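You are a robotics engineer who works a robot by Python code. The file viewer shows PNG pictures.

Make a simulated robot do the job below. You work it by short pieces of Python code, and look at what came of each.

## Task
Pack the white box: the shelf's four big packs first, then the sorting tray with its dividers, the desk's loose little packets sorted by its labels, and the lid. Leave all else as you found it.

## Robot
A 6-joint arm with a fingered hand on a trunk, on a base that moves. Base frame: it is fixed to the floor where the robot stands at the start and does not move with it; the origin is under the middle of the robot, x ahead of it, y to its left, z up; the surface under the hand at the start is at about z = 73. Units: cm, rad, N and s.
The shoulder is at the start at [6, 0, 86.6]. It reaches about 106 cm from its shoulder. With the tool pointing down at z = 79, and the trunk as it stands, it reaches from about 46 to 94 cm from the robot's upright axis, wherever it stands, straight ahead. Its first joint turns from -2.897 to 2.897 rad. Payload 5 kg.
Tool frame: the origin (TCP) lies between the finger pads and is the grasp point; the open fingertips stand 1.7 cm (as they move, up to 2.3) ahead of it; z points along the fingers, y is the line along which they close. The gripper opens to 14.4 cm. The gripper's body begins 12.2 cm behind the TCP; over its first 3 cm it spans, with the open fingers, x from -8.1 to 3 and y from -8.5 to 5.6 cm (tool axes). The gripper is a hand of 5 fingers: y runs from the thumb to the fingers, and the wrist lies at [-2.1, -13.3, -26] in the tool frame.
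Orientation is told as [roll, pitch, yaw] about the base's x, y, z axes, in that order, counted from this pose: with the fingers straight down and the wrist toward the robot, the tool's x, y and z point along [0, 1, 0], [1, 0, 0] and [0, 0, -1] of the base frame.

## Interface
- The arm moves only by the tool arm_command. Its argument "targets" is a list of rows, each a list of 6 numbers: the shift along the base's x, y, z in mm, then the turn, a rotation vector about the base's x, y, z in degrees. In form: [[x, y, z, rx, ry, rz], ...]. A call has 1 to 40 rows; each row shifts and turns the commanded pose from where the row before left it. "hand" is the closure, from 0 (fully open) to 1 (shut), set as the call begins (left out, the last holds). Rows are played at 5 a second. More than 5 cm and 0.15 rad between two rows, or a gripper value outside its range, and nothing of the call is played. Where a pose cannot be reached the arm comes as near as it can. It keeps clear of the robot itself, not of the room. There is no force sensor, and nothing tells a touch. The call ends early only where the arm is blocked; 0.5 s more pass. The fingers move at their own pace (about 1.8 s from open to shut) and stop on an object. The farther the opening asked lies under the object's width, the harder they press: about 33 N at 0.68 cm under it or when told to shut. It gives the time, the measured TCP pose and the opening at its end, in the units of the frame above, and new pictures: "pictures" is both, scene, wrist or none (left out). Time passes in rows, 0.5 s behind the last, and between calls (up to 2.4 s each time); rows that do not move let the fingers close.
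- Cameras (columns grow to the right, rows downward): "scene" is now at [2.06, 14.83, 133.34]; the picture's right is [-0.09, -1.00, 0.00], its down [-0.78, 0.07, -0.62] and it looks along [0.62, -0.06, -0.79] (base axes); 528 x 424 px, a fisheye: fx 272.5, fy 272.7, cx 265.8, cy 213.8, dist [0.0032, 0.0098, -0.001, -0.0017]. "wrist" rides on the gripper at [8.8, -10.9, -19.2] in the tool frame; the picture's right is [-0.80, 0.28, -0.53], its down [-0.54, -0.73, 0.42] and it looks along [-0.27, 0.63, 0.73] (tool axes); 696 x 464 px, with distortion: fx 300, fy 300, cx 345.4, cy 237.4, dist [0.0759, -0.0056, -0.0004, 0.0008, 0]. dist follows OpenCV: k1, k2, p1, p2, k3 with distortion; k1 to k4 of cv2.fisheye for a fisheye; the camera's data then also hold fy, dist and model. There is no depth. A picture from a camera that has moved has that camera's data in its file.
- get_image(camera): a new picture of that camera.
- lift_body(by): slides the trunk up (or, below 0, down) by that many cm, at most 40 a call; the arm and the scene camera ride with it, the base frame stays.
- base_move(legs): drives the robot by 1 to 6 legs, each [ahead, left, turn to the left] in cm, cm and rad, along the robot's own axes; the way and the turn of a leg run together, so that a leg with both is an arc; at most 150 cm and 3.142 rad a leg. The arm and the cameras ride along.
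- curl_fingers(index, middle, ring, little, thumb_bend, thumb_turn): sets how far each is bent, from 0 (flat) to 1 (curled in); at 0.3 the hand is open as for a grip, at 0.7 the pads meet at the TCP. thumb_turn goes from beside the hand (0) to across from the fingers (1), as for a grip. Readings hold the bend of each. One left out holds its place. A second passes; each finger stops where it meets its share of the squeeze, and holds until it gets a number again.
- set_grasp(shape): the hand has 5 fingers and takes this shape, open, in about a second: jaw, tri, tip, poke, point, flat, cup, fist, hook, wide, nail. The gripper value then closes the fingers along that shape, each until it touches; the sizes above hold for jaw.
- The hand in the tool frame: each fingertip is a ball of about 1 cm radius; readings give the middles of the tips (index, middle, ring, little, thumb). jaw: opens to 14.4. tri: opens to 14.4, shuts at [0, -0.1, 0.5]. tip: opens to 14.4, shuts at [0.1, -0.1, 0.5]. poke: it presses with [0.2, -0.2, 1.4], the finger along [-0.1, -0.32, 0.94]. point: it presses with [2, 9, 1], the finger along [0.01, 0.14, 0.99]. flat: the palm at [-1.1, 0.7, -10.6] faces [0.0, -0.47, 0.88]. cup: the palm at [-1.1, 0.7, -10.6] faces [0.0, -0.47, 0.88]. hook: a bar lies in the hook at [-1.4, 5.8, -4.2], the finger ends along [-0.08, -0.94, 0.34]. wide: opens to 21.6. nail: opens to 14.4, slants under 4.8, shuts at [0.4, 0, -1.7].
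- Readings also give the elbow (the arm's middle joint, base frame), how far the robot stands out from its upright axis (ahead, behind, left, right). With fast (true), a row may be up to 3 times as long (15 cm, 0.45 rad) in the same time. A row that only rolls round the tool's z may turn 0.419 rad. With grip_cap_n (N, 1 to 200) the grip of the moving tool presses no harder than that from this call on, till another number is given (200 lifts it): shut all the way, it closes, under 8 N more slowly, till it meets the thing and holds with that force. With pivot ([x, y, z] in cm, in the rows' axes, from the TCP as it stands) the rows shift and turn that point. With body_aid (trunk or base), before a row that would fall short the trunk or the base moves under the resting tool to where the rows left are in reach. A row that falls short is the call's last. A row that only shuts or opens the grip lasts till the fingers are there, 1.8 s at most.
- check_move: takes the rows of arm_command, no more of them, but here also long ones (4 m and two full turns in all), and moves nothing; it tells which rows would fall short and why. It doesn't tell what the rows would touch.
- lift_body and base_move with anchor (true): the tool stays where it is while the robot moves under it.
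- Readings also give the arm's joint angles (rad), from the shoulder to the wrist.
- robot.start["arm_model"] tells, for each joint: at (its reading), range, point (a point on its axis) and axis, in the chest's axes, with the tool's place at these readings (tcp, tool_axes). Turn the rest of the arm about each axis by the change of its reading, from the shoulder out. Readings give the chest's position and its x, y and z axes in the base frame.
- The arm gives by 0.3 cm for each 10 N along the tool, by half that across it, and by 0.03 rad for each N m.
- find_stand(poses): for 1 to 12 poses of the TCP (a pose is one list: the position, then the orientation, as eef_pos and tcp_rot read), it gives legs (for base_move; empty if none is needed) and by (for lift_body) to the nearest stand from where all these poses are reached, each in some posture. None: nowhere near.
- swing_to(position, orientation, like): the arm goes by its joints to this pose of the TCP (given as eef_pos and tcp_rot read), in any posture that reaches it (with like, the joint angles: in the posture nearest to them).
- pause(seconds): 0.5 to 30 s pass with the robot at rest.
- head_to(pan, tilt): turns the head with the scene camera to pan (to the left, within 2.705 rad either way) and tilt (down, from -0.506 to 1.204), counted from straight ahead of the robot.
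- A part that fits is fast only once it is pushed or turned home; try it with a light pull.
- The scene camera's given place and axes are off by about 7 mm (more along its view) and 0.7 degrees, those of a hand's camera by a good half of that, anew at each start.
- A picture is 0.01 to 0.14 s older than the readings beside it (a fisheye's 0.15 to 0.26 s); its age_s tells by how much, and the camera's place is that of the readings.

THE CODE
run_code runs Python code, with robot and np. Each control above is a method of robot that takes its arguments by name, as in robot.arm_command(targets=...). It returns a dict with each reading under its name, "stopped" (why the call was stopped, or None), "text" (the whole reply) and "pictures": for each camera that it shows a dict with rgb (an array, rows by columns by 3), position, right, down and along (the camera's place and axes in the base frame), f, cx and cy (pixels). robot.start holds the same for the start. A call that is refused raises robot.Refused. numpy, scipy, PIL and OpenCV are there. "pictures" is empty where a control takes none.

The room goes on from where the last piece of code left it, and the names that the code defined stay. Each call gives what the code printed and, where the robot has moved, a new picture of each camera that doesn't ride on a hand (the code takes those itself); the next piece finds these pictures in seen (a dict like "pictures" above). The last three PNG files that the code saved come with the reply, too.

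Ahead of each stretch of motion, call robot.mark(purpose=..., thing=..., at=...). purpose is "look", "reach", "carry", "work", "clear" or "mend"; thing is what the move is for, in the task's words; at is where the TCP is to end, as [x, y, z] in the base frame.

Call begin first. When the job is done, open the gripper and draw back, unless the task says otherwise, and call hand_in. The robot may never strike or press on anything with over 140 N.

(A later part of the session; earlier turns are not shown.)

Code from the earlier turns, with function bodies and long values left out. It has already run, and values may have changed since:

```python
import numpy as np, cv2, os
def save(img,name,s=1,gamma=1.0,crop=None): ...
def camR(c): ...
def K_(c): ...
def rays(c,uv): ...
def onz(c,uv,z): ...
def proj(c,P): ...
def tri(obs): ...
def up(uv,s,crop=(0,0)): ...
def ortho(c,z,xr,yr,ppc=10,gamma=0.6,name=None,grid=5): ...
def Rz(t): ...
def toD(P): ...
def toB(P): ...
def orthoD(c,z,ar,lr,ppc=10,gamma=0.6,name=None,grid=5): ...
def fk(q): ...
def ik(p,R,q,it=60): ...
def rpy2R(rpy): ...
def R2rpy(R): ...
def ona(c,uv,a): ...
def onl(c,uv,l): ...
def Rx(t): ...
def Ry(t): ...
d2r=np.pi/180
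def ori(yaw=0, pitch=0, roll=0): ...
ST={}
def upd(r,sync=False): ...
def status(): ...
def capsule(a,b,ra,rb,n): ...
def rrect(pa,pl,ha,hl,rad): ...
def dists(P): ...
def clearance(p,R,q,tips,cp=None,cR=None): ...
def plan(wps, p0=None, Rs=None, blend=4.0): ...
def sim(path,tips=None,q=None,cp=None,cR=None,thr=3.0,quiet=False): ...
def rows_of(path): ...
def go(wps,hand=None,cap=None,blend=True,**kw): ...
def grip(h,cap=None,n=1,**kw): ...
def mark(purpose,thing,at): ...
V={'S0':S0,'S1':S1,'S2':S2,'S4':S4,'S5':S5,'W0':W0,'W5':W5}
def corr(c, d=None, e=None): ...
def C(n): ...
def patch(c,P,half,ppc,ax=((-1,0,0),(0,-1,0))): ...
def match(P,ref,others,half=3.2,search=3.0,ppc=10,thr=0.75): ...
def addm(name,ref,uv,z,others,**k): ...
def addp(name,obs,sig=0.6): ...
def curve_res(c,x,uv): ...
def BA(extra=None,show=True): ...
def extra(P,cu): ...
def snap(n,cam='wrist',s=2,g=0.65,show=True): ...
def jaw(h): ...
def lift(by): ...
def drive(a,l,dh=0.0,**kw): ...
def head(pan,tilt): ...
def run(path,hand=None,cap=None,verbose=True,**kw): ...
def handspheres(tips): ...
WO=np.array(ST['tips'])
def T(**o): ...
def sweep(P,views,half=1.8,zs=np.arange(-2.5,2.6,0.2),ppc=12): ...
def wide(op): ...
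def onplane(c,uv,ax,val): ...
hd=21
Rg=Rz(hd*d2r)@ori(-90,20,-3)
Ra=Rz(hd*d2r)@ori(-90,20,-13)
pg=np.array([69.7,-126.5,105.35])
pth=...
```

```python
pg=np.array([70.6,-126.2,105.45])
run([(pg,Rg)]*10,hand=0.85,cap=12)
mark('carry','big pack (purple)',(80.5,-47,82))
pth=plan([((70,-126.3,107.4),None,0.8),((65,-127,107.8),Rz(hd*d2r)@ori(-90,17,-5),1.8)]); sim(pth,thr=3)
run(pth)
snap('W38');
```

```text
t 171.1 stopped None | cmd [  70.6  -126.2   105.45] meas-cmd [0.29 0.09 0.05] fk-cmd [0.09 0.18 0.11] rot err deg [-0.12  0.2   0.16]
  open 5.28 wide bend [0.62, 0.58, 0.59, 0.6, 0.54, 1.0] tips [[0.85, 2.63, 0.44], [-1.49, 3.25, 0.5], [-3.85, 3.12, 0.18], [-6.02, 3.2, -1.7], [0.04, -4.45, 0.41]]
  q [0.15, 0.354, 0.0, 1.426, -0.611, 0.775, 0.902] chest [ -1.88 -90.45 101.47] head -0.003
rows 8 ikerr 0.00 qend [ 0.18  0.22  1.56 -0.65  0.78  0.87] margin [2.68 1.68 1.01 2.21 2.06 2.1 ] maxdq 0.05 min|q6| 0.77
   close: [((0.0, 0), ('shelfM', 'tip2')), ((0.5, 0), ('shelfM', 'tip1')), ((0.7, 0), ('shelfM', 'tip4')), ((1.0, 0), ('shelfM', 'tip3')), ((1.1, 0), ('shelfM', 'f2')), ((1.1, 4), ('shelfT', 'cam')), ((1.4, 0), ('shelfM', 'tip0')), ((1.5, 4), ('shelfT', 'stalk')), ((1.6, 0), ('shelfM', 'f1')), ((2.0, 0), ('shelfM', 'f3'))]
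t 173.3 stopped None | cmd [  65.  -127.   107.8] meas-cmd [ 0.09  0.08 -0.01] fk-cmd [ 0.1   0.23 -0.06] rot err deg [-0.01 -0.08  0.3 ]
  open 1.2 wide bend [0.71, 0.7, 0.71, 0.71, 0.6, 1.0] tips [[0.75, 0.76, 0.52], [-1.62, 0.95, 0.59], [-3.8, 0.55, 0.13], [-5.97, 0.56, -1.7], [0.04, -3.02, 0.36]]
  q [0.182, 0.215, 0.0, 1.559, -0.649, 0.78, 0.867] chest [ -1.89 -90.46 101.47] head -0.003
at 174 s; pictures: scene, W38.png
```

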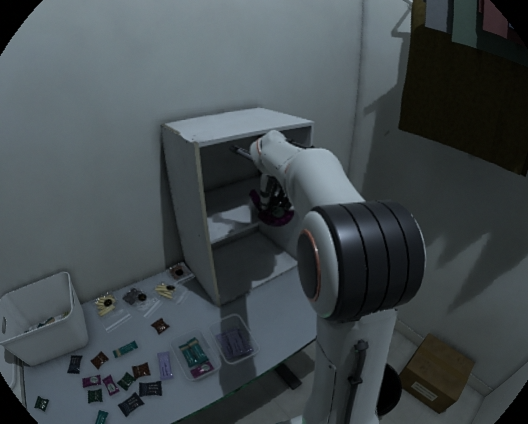

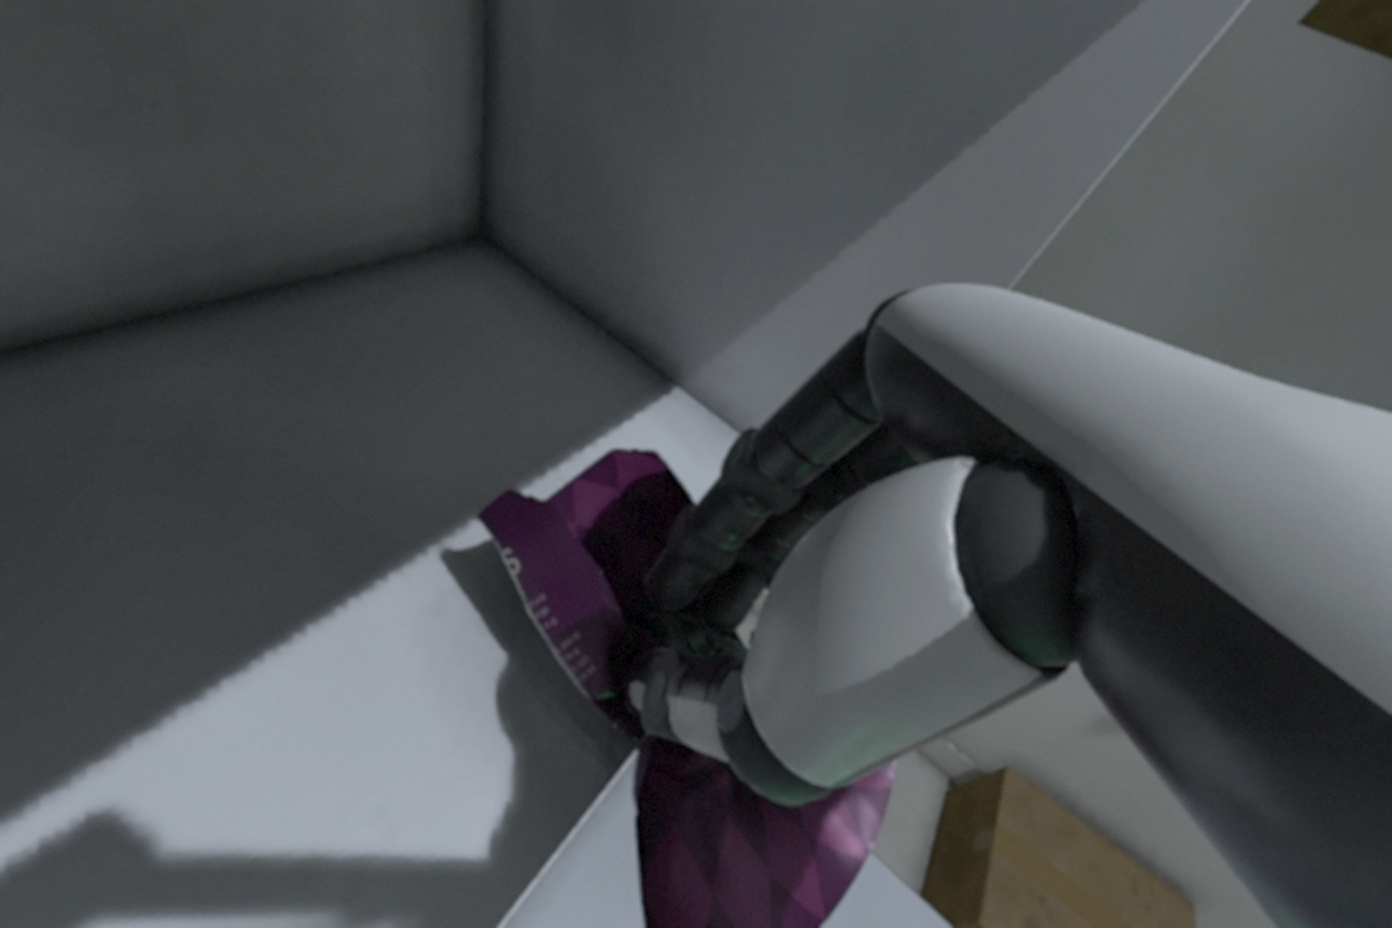

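```python
snap('S38','scene',show=False); snap('W39')
save(V['S38']['rgb'],'a.png',10,0.5,crop=(220,150,320,250))
```

```text
at 176 s; pictures: W39.png, a.png
```

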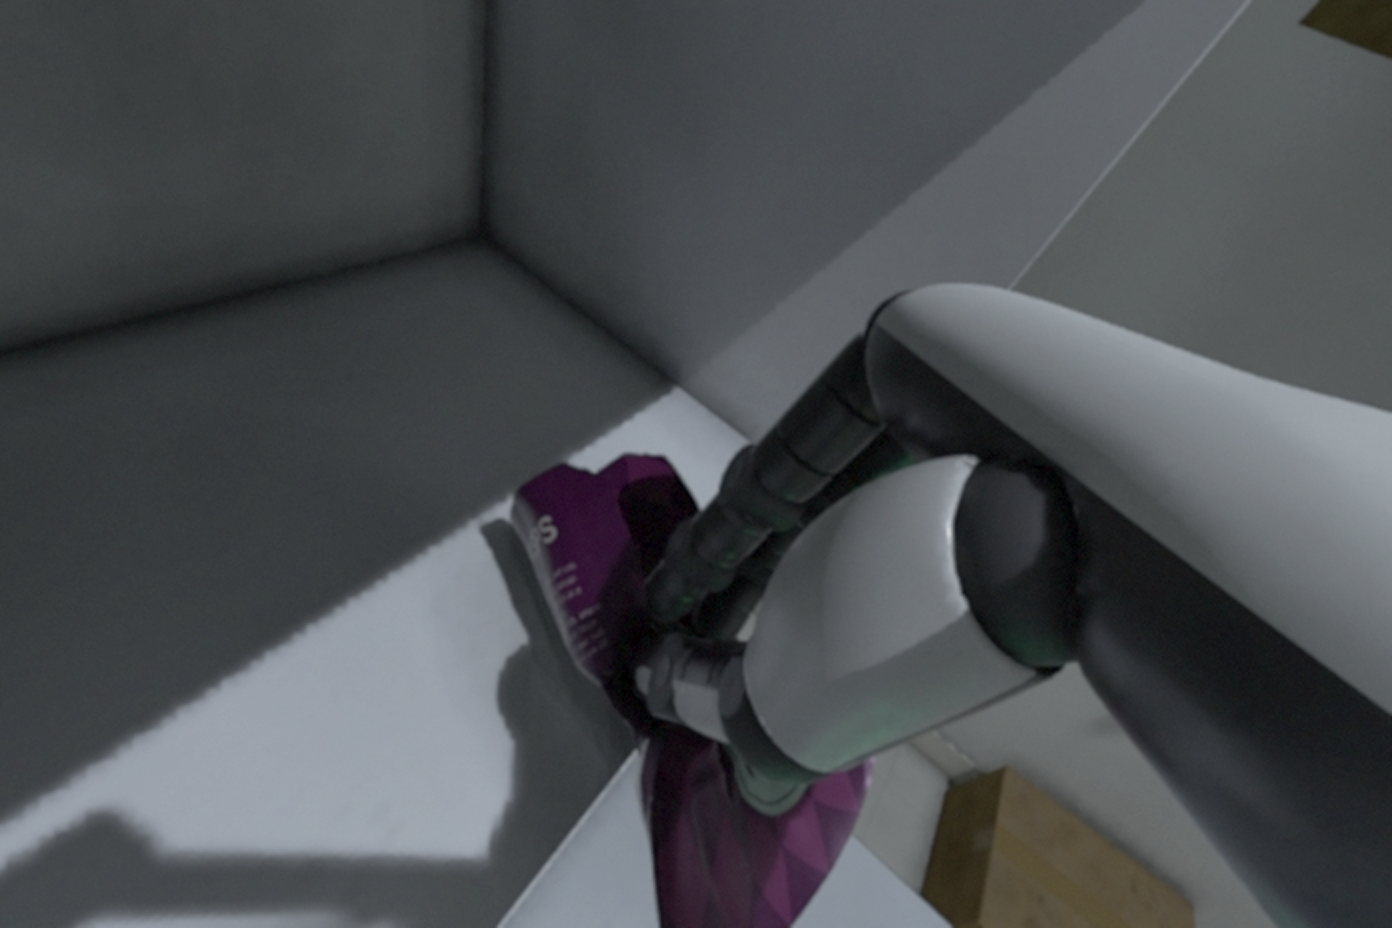

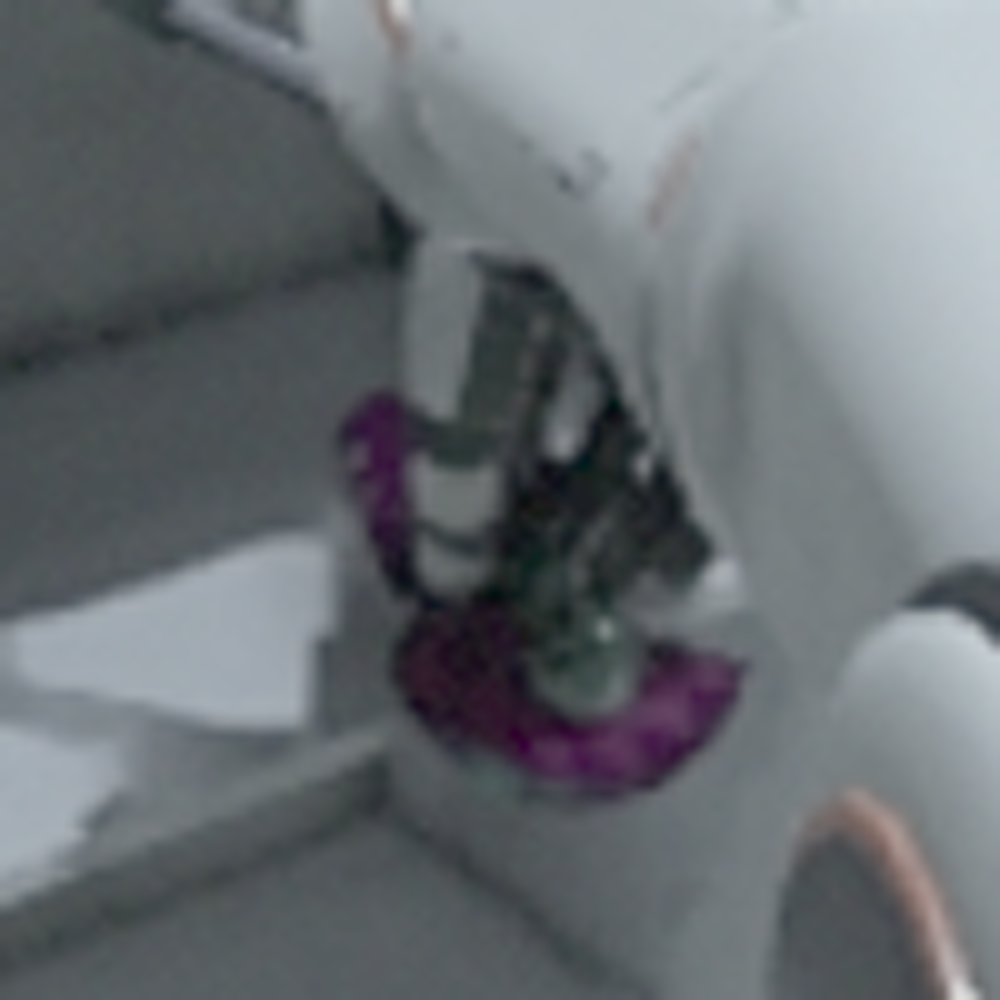

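```python
pth=plan([((56,-127,108.5),None,2),((49,-120,108),ori(-88,8,0),2.5)]); sim(pth,thr=3)
run(pth,hand=1.0,cap=15)
snap('W40'); snap('S40','scene');
```

```text
rows 11 ikerr 0.00 qend [ 0.07 -0.1   1.85 -0.98  1.27  1.09] margin [2.6  1.37 0.72 1.88 1.59 1.91] maxdq 0.14 min|q6| 0.73
   close: [((1.3, 0), ('shelfT', 'cam')), ((2.6, 0), ('shelfM', 'tip1')), ((2.7, 0), ('shelfT', 'stalk')), ((2.9, 0), ('shelfM', 'tip2')), ((2.9, 0), ('shelfM', 'tip4'))]
t 181.5 stopped None | cmd [  49. -120.  108.] meas-cmd [ 0.2   0.12 -0.12] fk-cmd [ 0.09  0.21 -0.06] rot err deg [-0.24  0.19  0.06]
  open 0.02 wide bend [0.71, 0.72, 0.71, 0.71, 0.67, 1.0] tips [[0.72, -0.07, 0.39], [-1.67, 0.04, 0.49], [-3.9, 0.29, 0.12], [-5.97, 0.56, -1.7], [0.07, -1.25, 0.23]]
  q [0.063, -0.091, 0.0, 1.847, -0.984, 1.274, 1.091] chest [ -1.93 -90.42 101.47] head -0.003
at 182 s; pictures: scene, W40.png, S40.png
```

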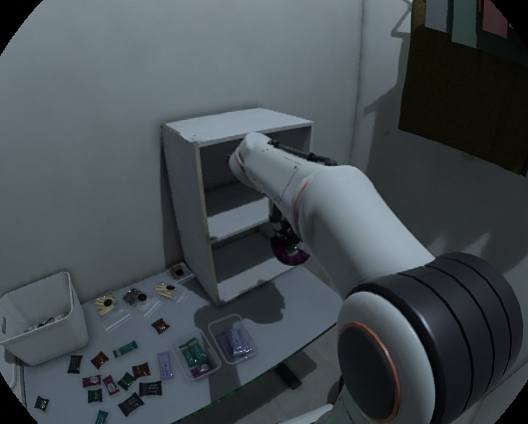

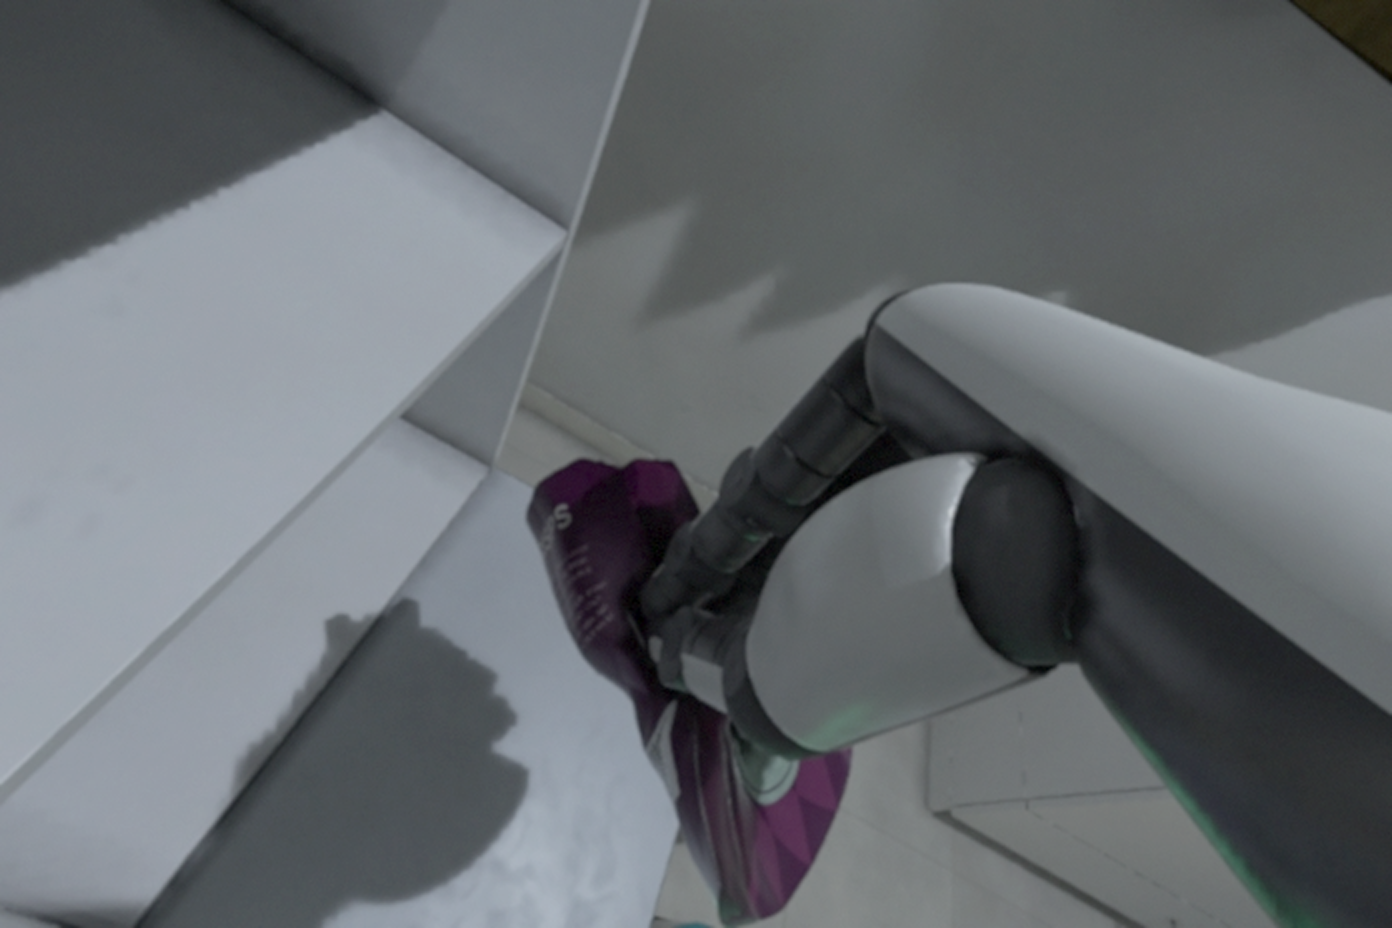

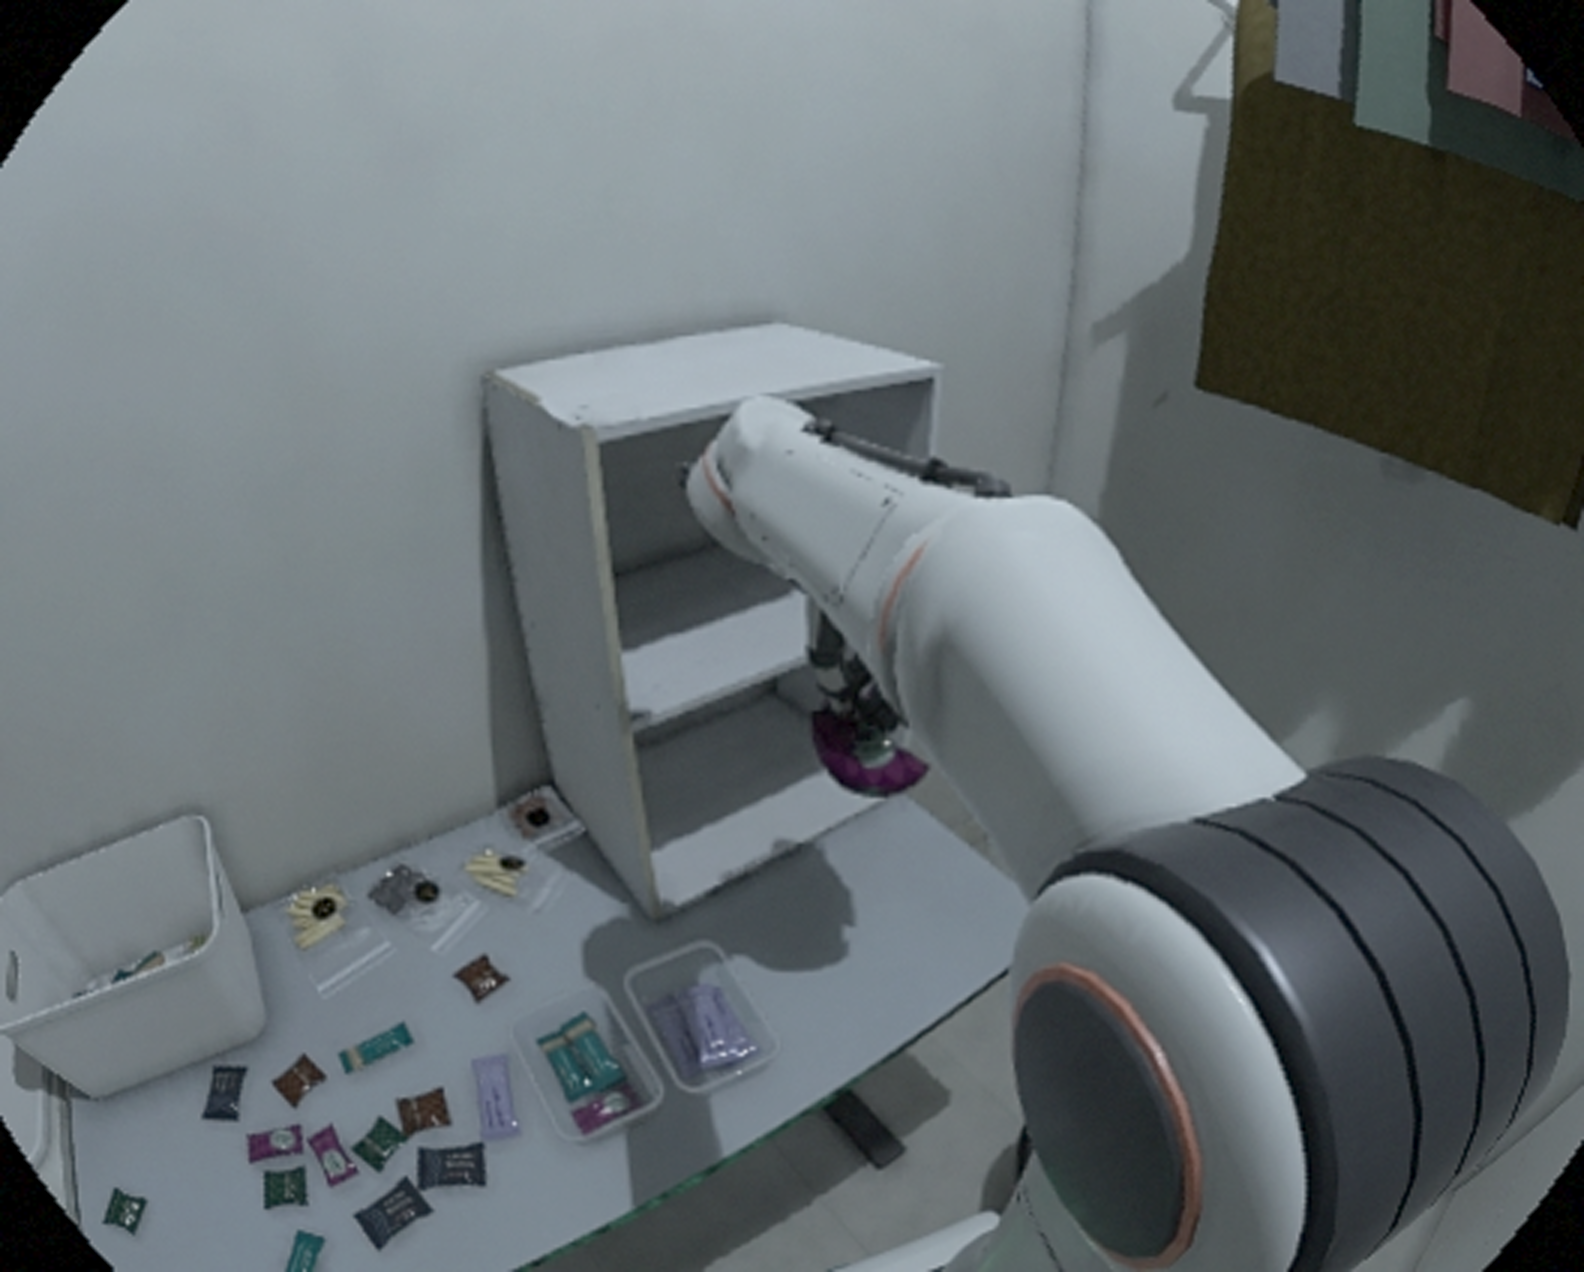

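```python
drive(6,-46)
head(0.2,0.85)
pth=plan([((70,-57,105),None,3.5),((80.8,-47.5,103),ori(-90,2,0),3.5),((81,-47.5,88),None,3)])
sim(pth); run(pth)
snap('W41');
```

```text
t 187.8 stopped None | cmd [ 57.08 -75.   108.06] meas-cmd [0.1  0.03 0.02] fk-cmd [-0.1  -0.03 -0.02] rot err deg [ 0.06  0.01 -0.01]
  open 0.02 wide bend [0.71, 0.71, 0.71, 0.71, 0.67, 1.0] tips [[0.92, -0.14, 0.39], [-1.6, 0.28, 0.64], [-3.9, 0.29, 0.12], [-5.97, 0.56, -1.7], [0.01, -1.51, 0.3]]
  q [0.063, -0.091, 0.0, 1.845, -0.984, 1.276, 1.087] chest [  5.97 -45.65 101.49] head -0.01
rows 18 ikerr 0.00 qend [-0.49  0.78  1.14 -1.15  1.66  1.45] margin [2.38 1.28 0.72 1.58 0.9  1.55] maxdq 0.18 min|q6| 1.28
   close: [((2.7, 17), ('wall', 'cam')), ((2.9, 17), ('box', 'f2')), ((3.0, 17), ('box', 'f1'))]
t 193.7 stopped None | cmd [ 81.  -47.5  88. ] meas-cmd [ 0.04  0.16 -0.09] fk-cmd [-0.06  0.09  0.08] rot err deg [ 0.    0.17 -0.14]
  open 0.02 wide bend [0.71, 0.72, 0.71, 0.71, 0.67, 1.0] tips [[0.78, -0.15, 0.47], [-1.64, 0.1, 0.52], [-3.9, 0.29, 0.12], [-5.97, 0.56, -1.7], [-0.02, -1.4, 0.25]]
  q [-0.485, 0.771, 0.0, 1.145, -1.152, 1.658, 1.457] chest [  6.11 -45.42 101.62] head -0.01
at 194 s; pictures: scene, W41.png
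```

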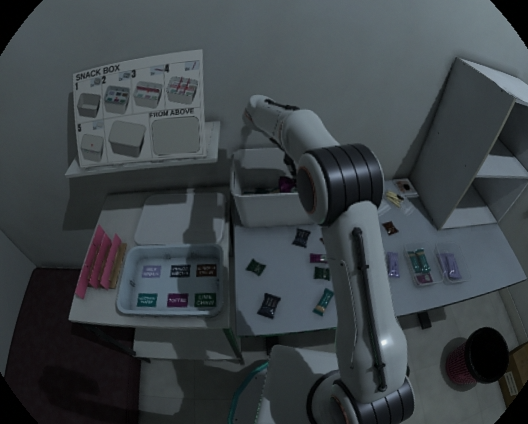

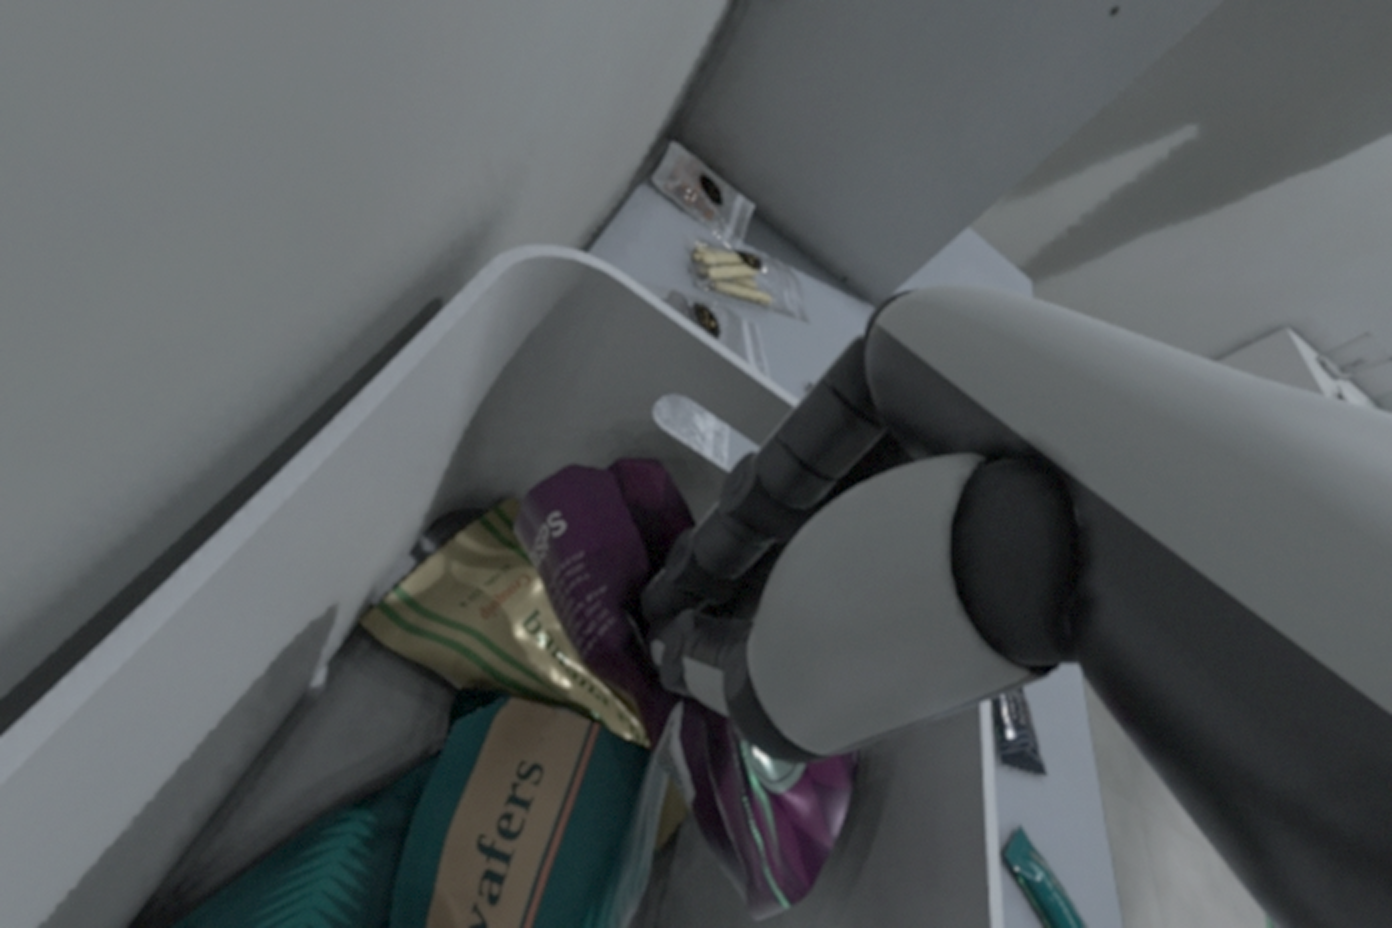

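```python
pth=plan([((81,-47.2,82.8),None,2.5)]); sim(pth,jaw(0.55))
run(pth)
mark('clear','big pack (purple)',(76,-42,102))
grip(0.7)
snap('W42')
pth=plan([((81,-46,92),None,3),((77,-44,101),ori(-35,-3))]); sim(pth); run(pth)
snap('W43');
```

```text
rows 4 ikerr 0.00 qend [-0.49  0.83  1.19 -1.12  1.56  1.56] margin [2.38 1.23 1.11 1.71 1.2  1.44] maxdq 0.04 min|q6| 1.56
   close: [((-0.2, 3), ('box', 'f0')), ((-0.2, 3), ('box', 'f2')), ((-0.1, 3), ('box', 'f1')), ((0.4, 3), ('box', 'f3')), ((2.4, 3), ('box', 'tip0')), ((2.4, 3), ('box', 'tip1')), ((2.4, 3), ('box', 'tip2')), ((2.6, 3), ('box', 'tip3')), ((2.7, 3), ('wall', 'cam')), ((2.9, 3), ('box', 'palm'))]
t 197.8 stopped None | cmd [ 81.  -47.2  82.8] meas-cmd [-0.01  0.11 -0.2 ] fk-cmd [-0.05  0.06  0.07] rot err deg [-0.17  0.05 -0.08]
  open 0.02 wide bend [0.71, 0.72, 0.71, 0.71, 0.67, 1.0] tips [[0.94, 0.06, 0.5], [-1.64, 0.1, 0.52], [-3.9, 0.29, 0.12], [-5.97, 0.56, -1.7], [0.0, -1.17, 0.16]]
  q [-0.489, 0.826, 0.0, 1.183, -1.126, 1.566, 1.557] chest [  6.11 -45.42 101.62] head -0.01
t 199.0 stopped None | cmd [ 81.  -47.2  82.8] meas-cmd [ 0.02  0.12 -0.2 ] fk-cmd [-0.06  0.06  0.04] rot err deg [-0.06 -0.01 -0.14]
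  open 6.43 wide bend [0.52, 0.52, 0.52, 0.52, 0.52, 1.0] tips [[0.93, 4.2, 0.64], [-1.56, 4.29, 0.44], [-3.92, 4.37, 0.05], [-6.12, 4.58, -1.72], [0.03, -4.33, 0.37]]
  q [-0.489, 0.827, 0.0, 1.182, -1.126, 1.567, 1.555] chest [  6.11 -45.42 101.62] head -0.01
rows 13 ikerr 0.00 qend [-0.45  0.31  1.52 -0.84  1.11  0.7 ] margin [2.35 1.23 1.05 1.69 1.15 1.45] maxdq 0.12 min|q6| 1.11
   close: [((-0.1, 0), ('box', 'f1')), ((0.1, 0), ('box', 'f0')), ((0.1, 0), ('box', 'f2')), ((0.8, 0), ('box', 'f3')), ((2.6, 0), ('box', 'tip0')), ((2.6, 0), ('box', 'tip1')), ((2.6, 0), ('box', 'tip2')), ((2.6, 0), ('box', 'tip3')), ((2.7, 2), ('wall', 'cam'))]
t 202.2 stopped None | cmd [ 77. -44. 101.] meas-cmd [ 0.17  0.05 -0.11] fk-cmd [-0.05  0.1   0.13] rot err deg [-0.13 -0.18  0.07]
  open 6.45 wide bend [0.52, 0.52, 0.52, 0.52, 0.52, 1.0] tips [[0.93, 4.2, 0.64], [-1.6, 4.2, 0.54], [-3.92, 4.37, 0.05], [-6.12, 4.58, -1.72], [0.03, -4.33, 0.37]]
  q [-0.457, 0.305, 0.0, 1.518, -0.841, 1.112, 0.705] chest [  6.07 -45.43 101.61] head -0.01
at 202 s; pictures: scene, W42.png, W43.png
```

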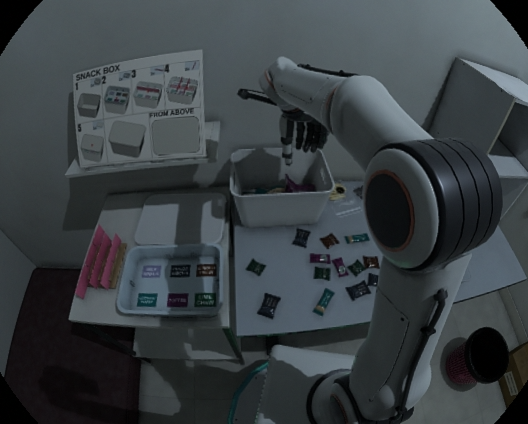

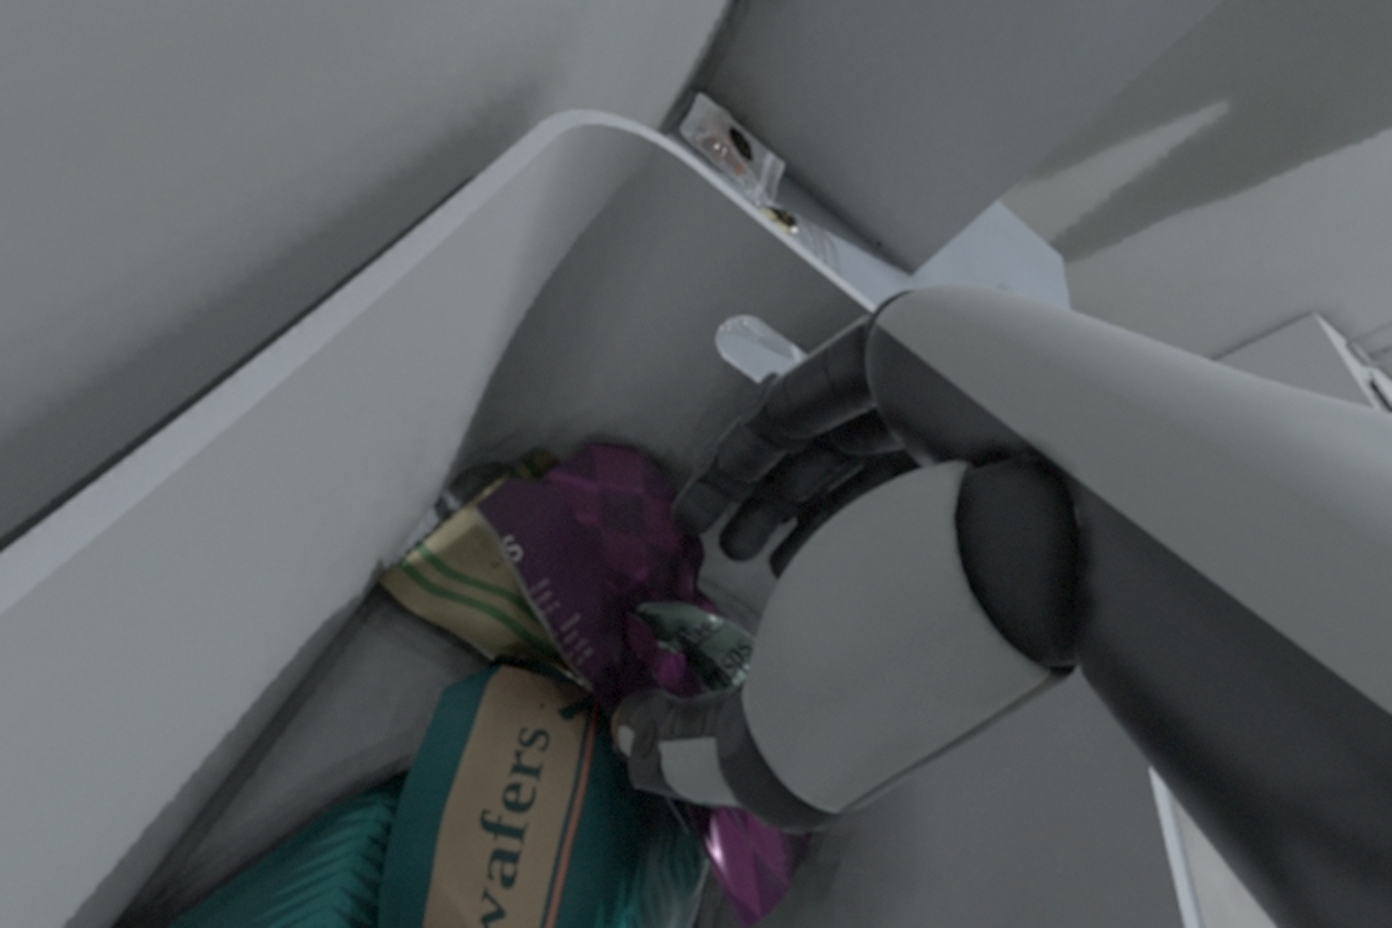

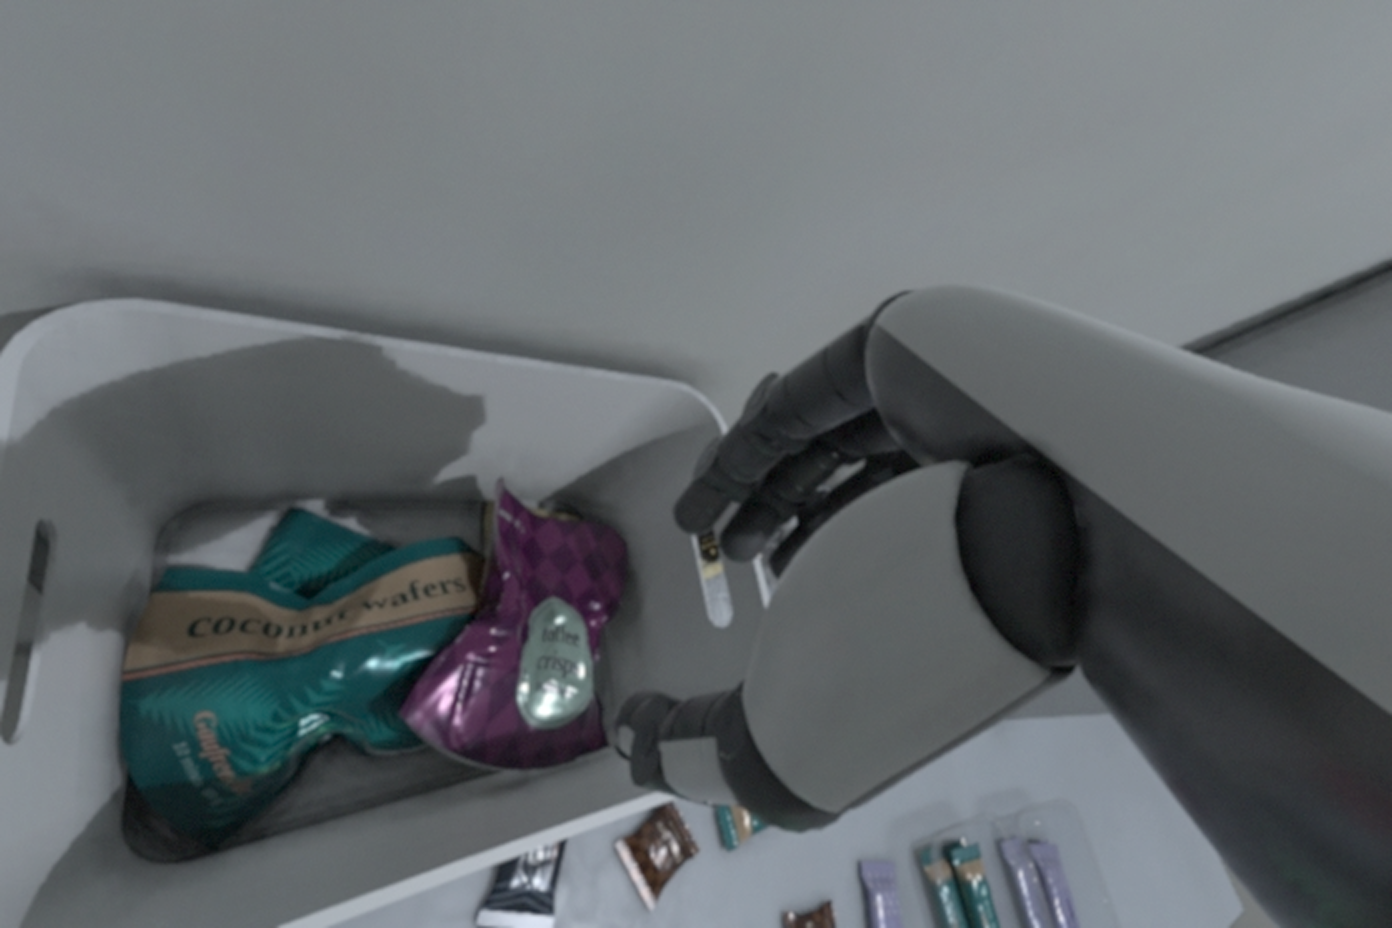

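```python
snap('S44','scene',show=False); snap('W44',show=False)
save(V['S44']['rgb'],'a.png',10,0.55,crop=(220,140,345,235))
save(V['W44']['rgb'],'b.png',3,0.6,crop=(0,130,400,464))
save(V['S44']['rgb'],'c.png',8,0.6,crop=(60,185,245,330))
```

```text
at 202 s; pictures: a.png, b.png, c.png
```

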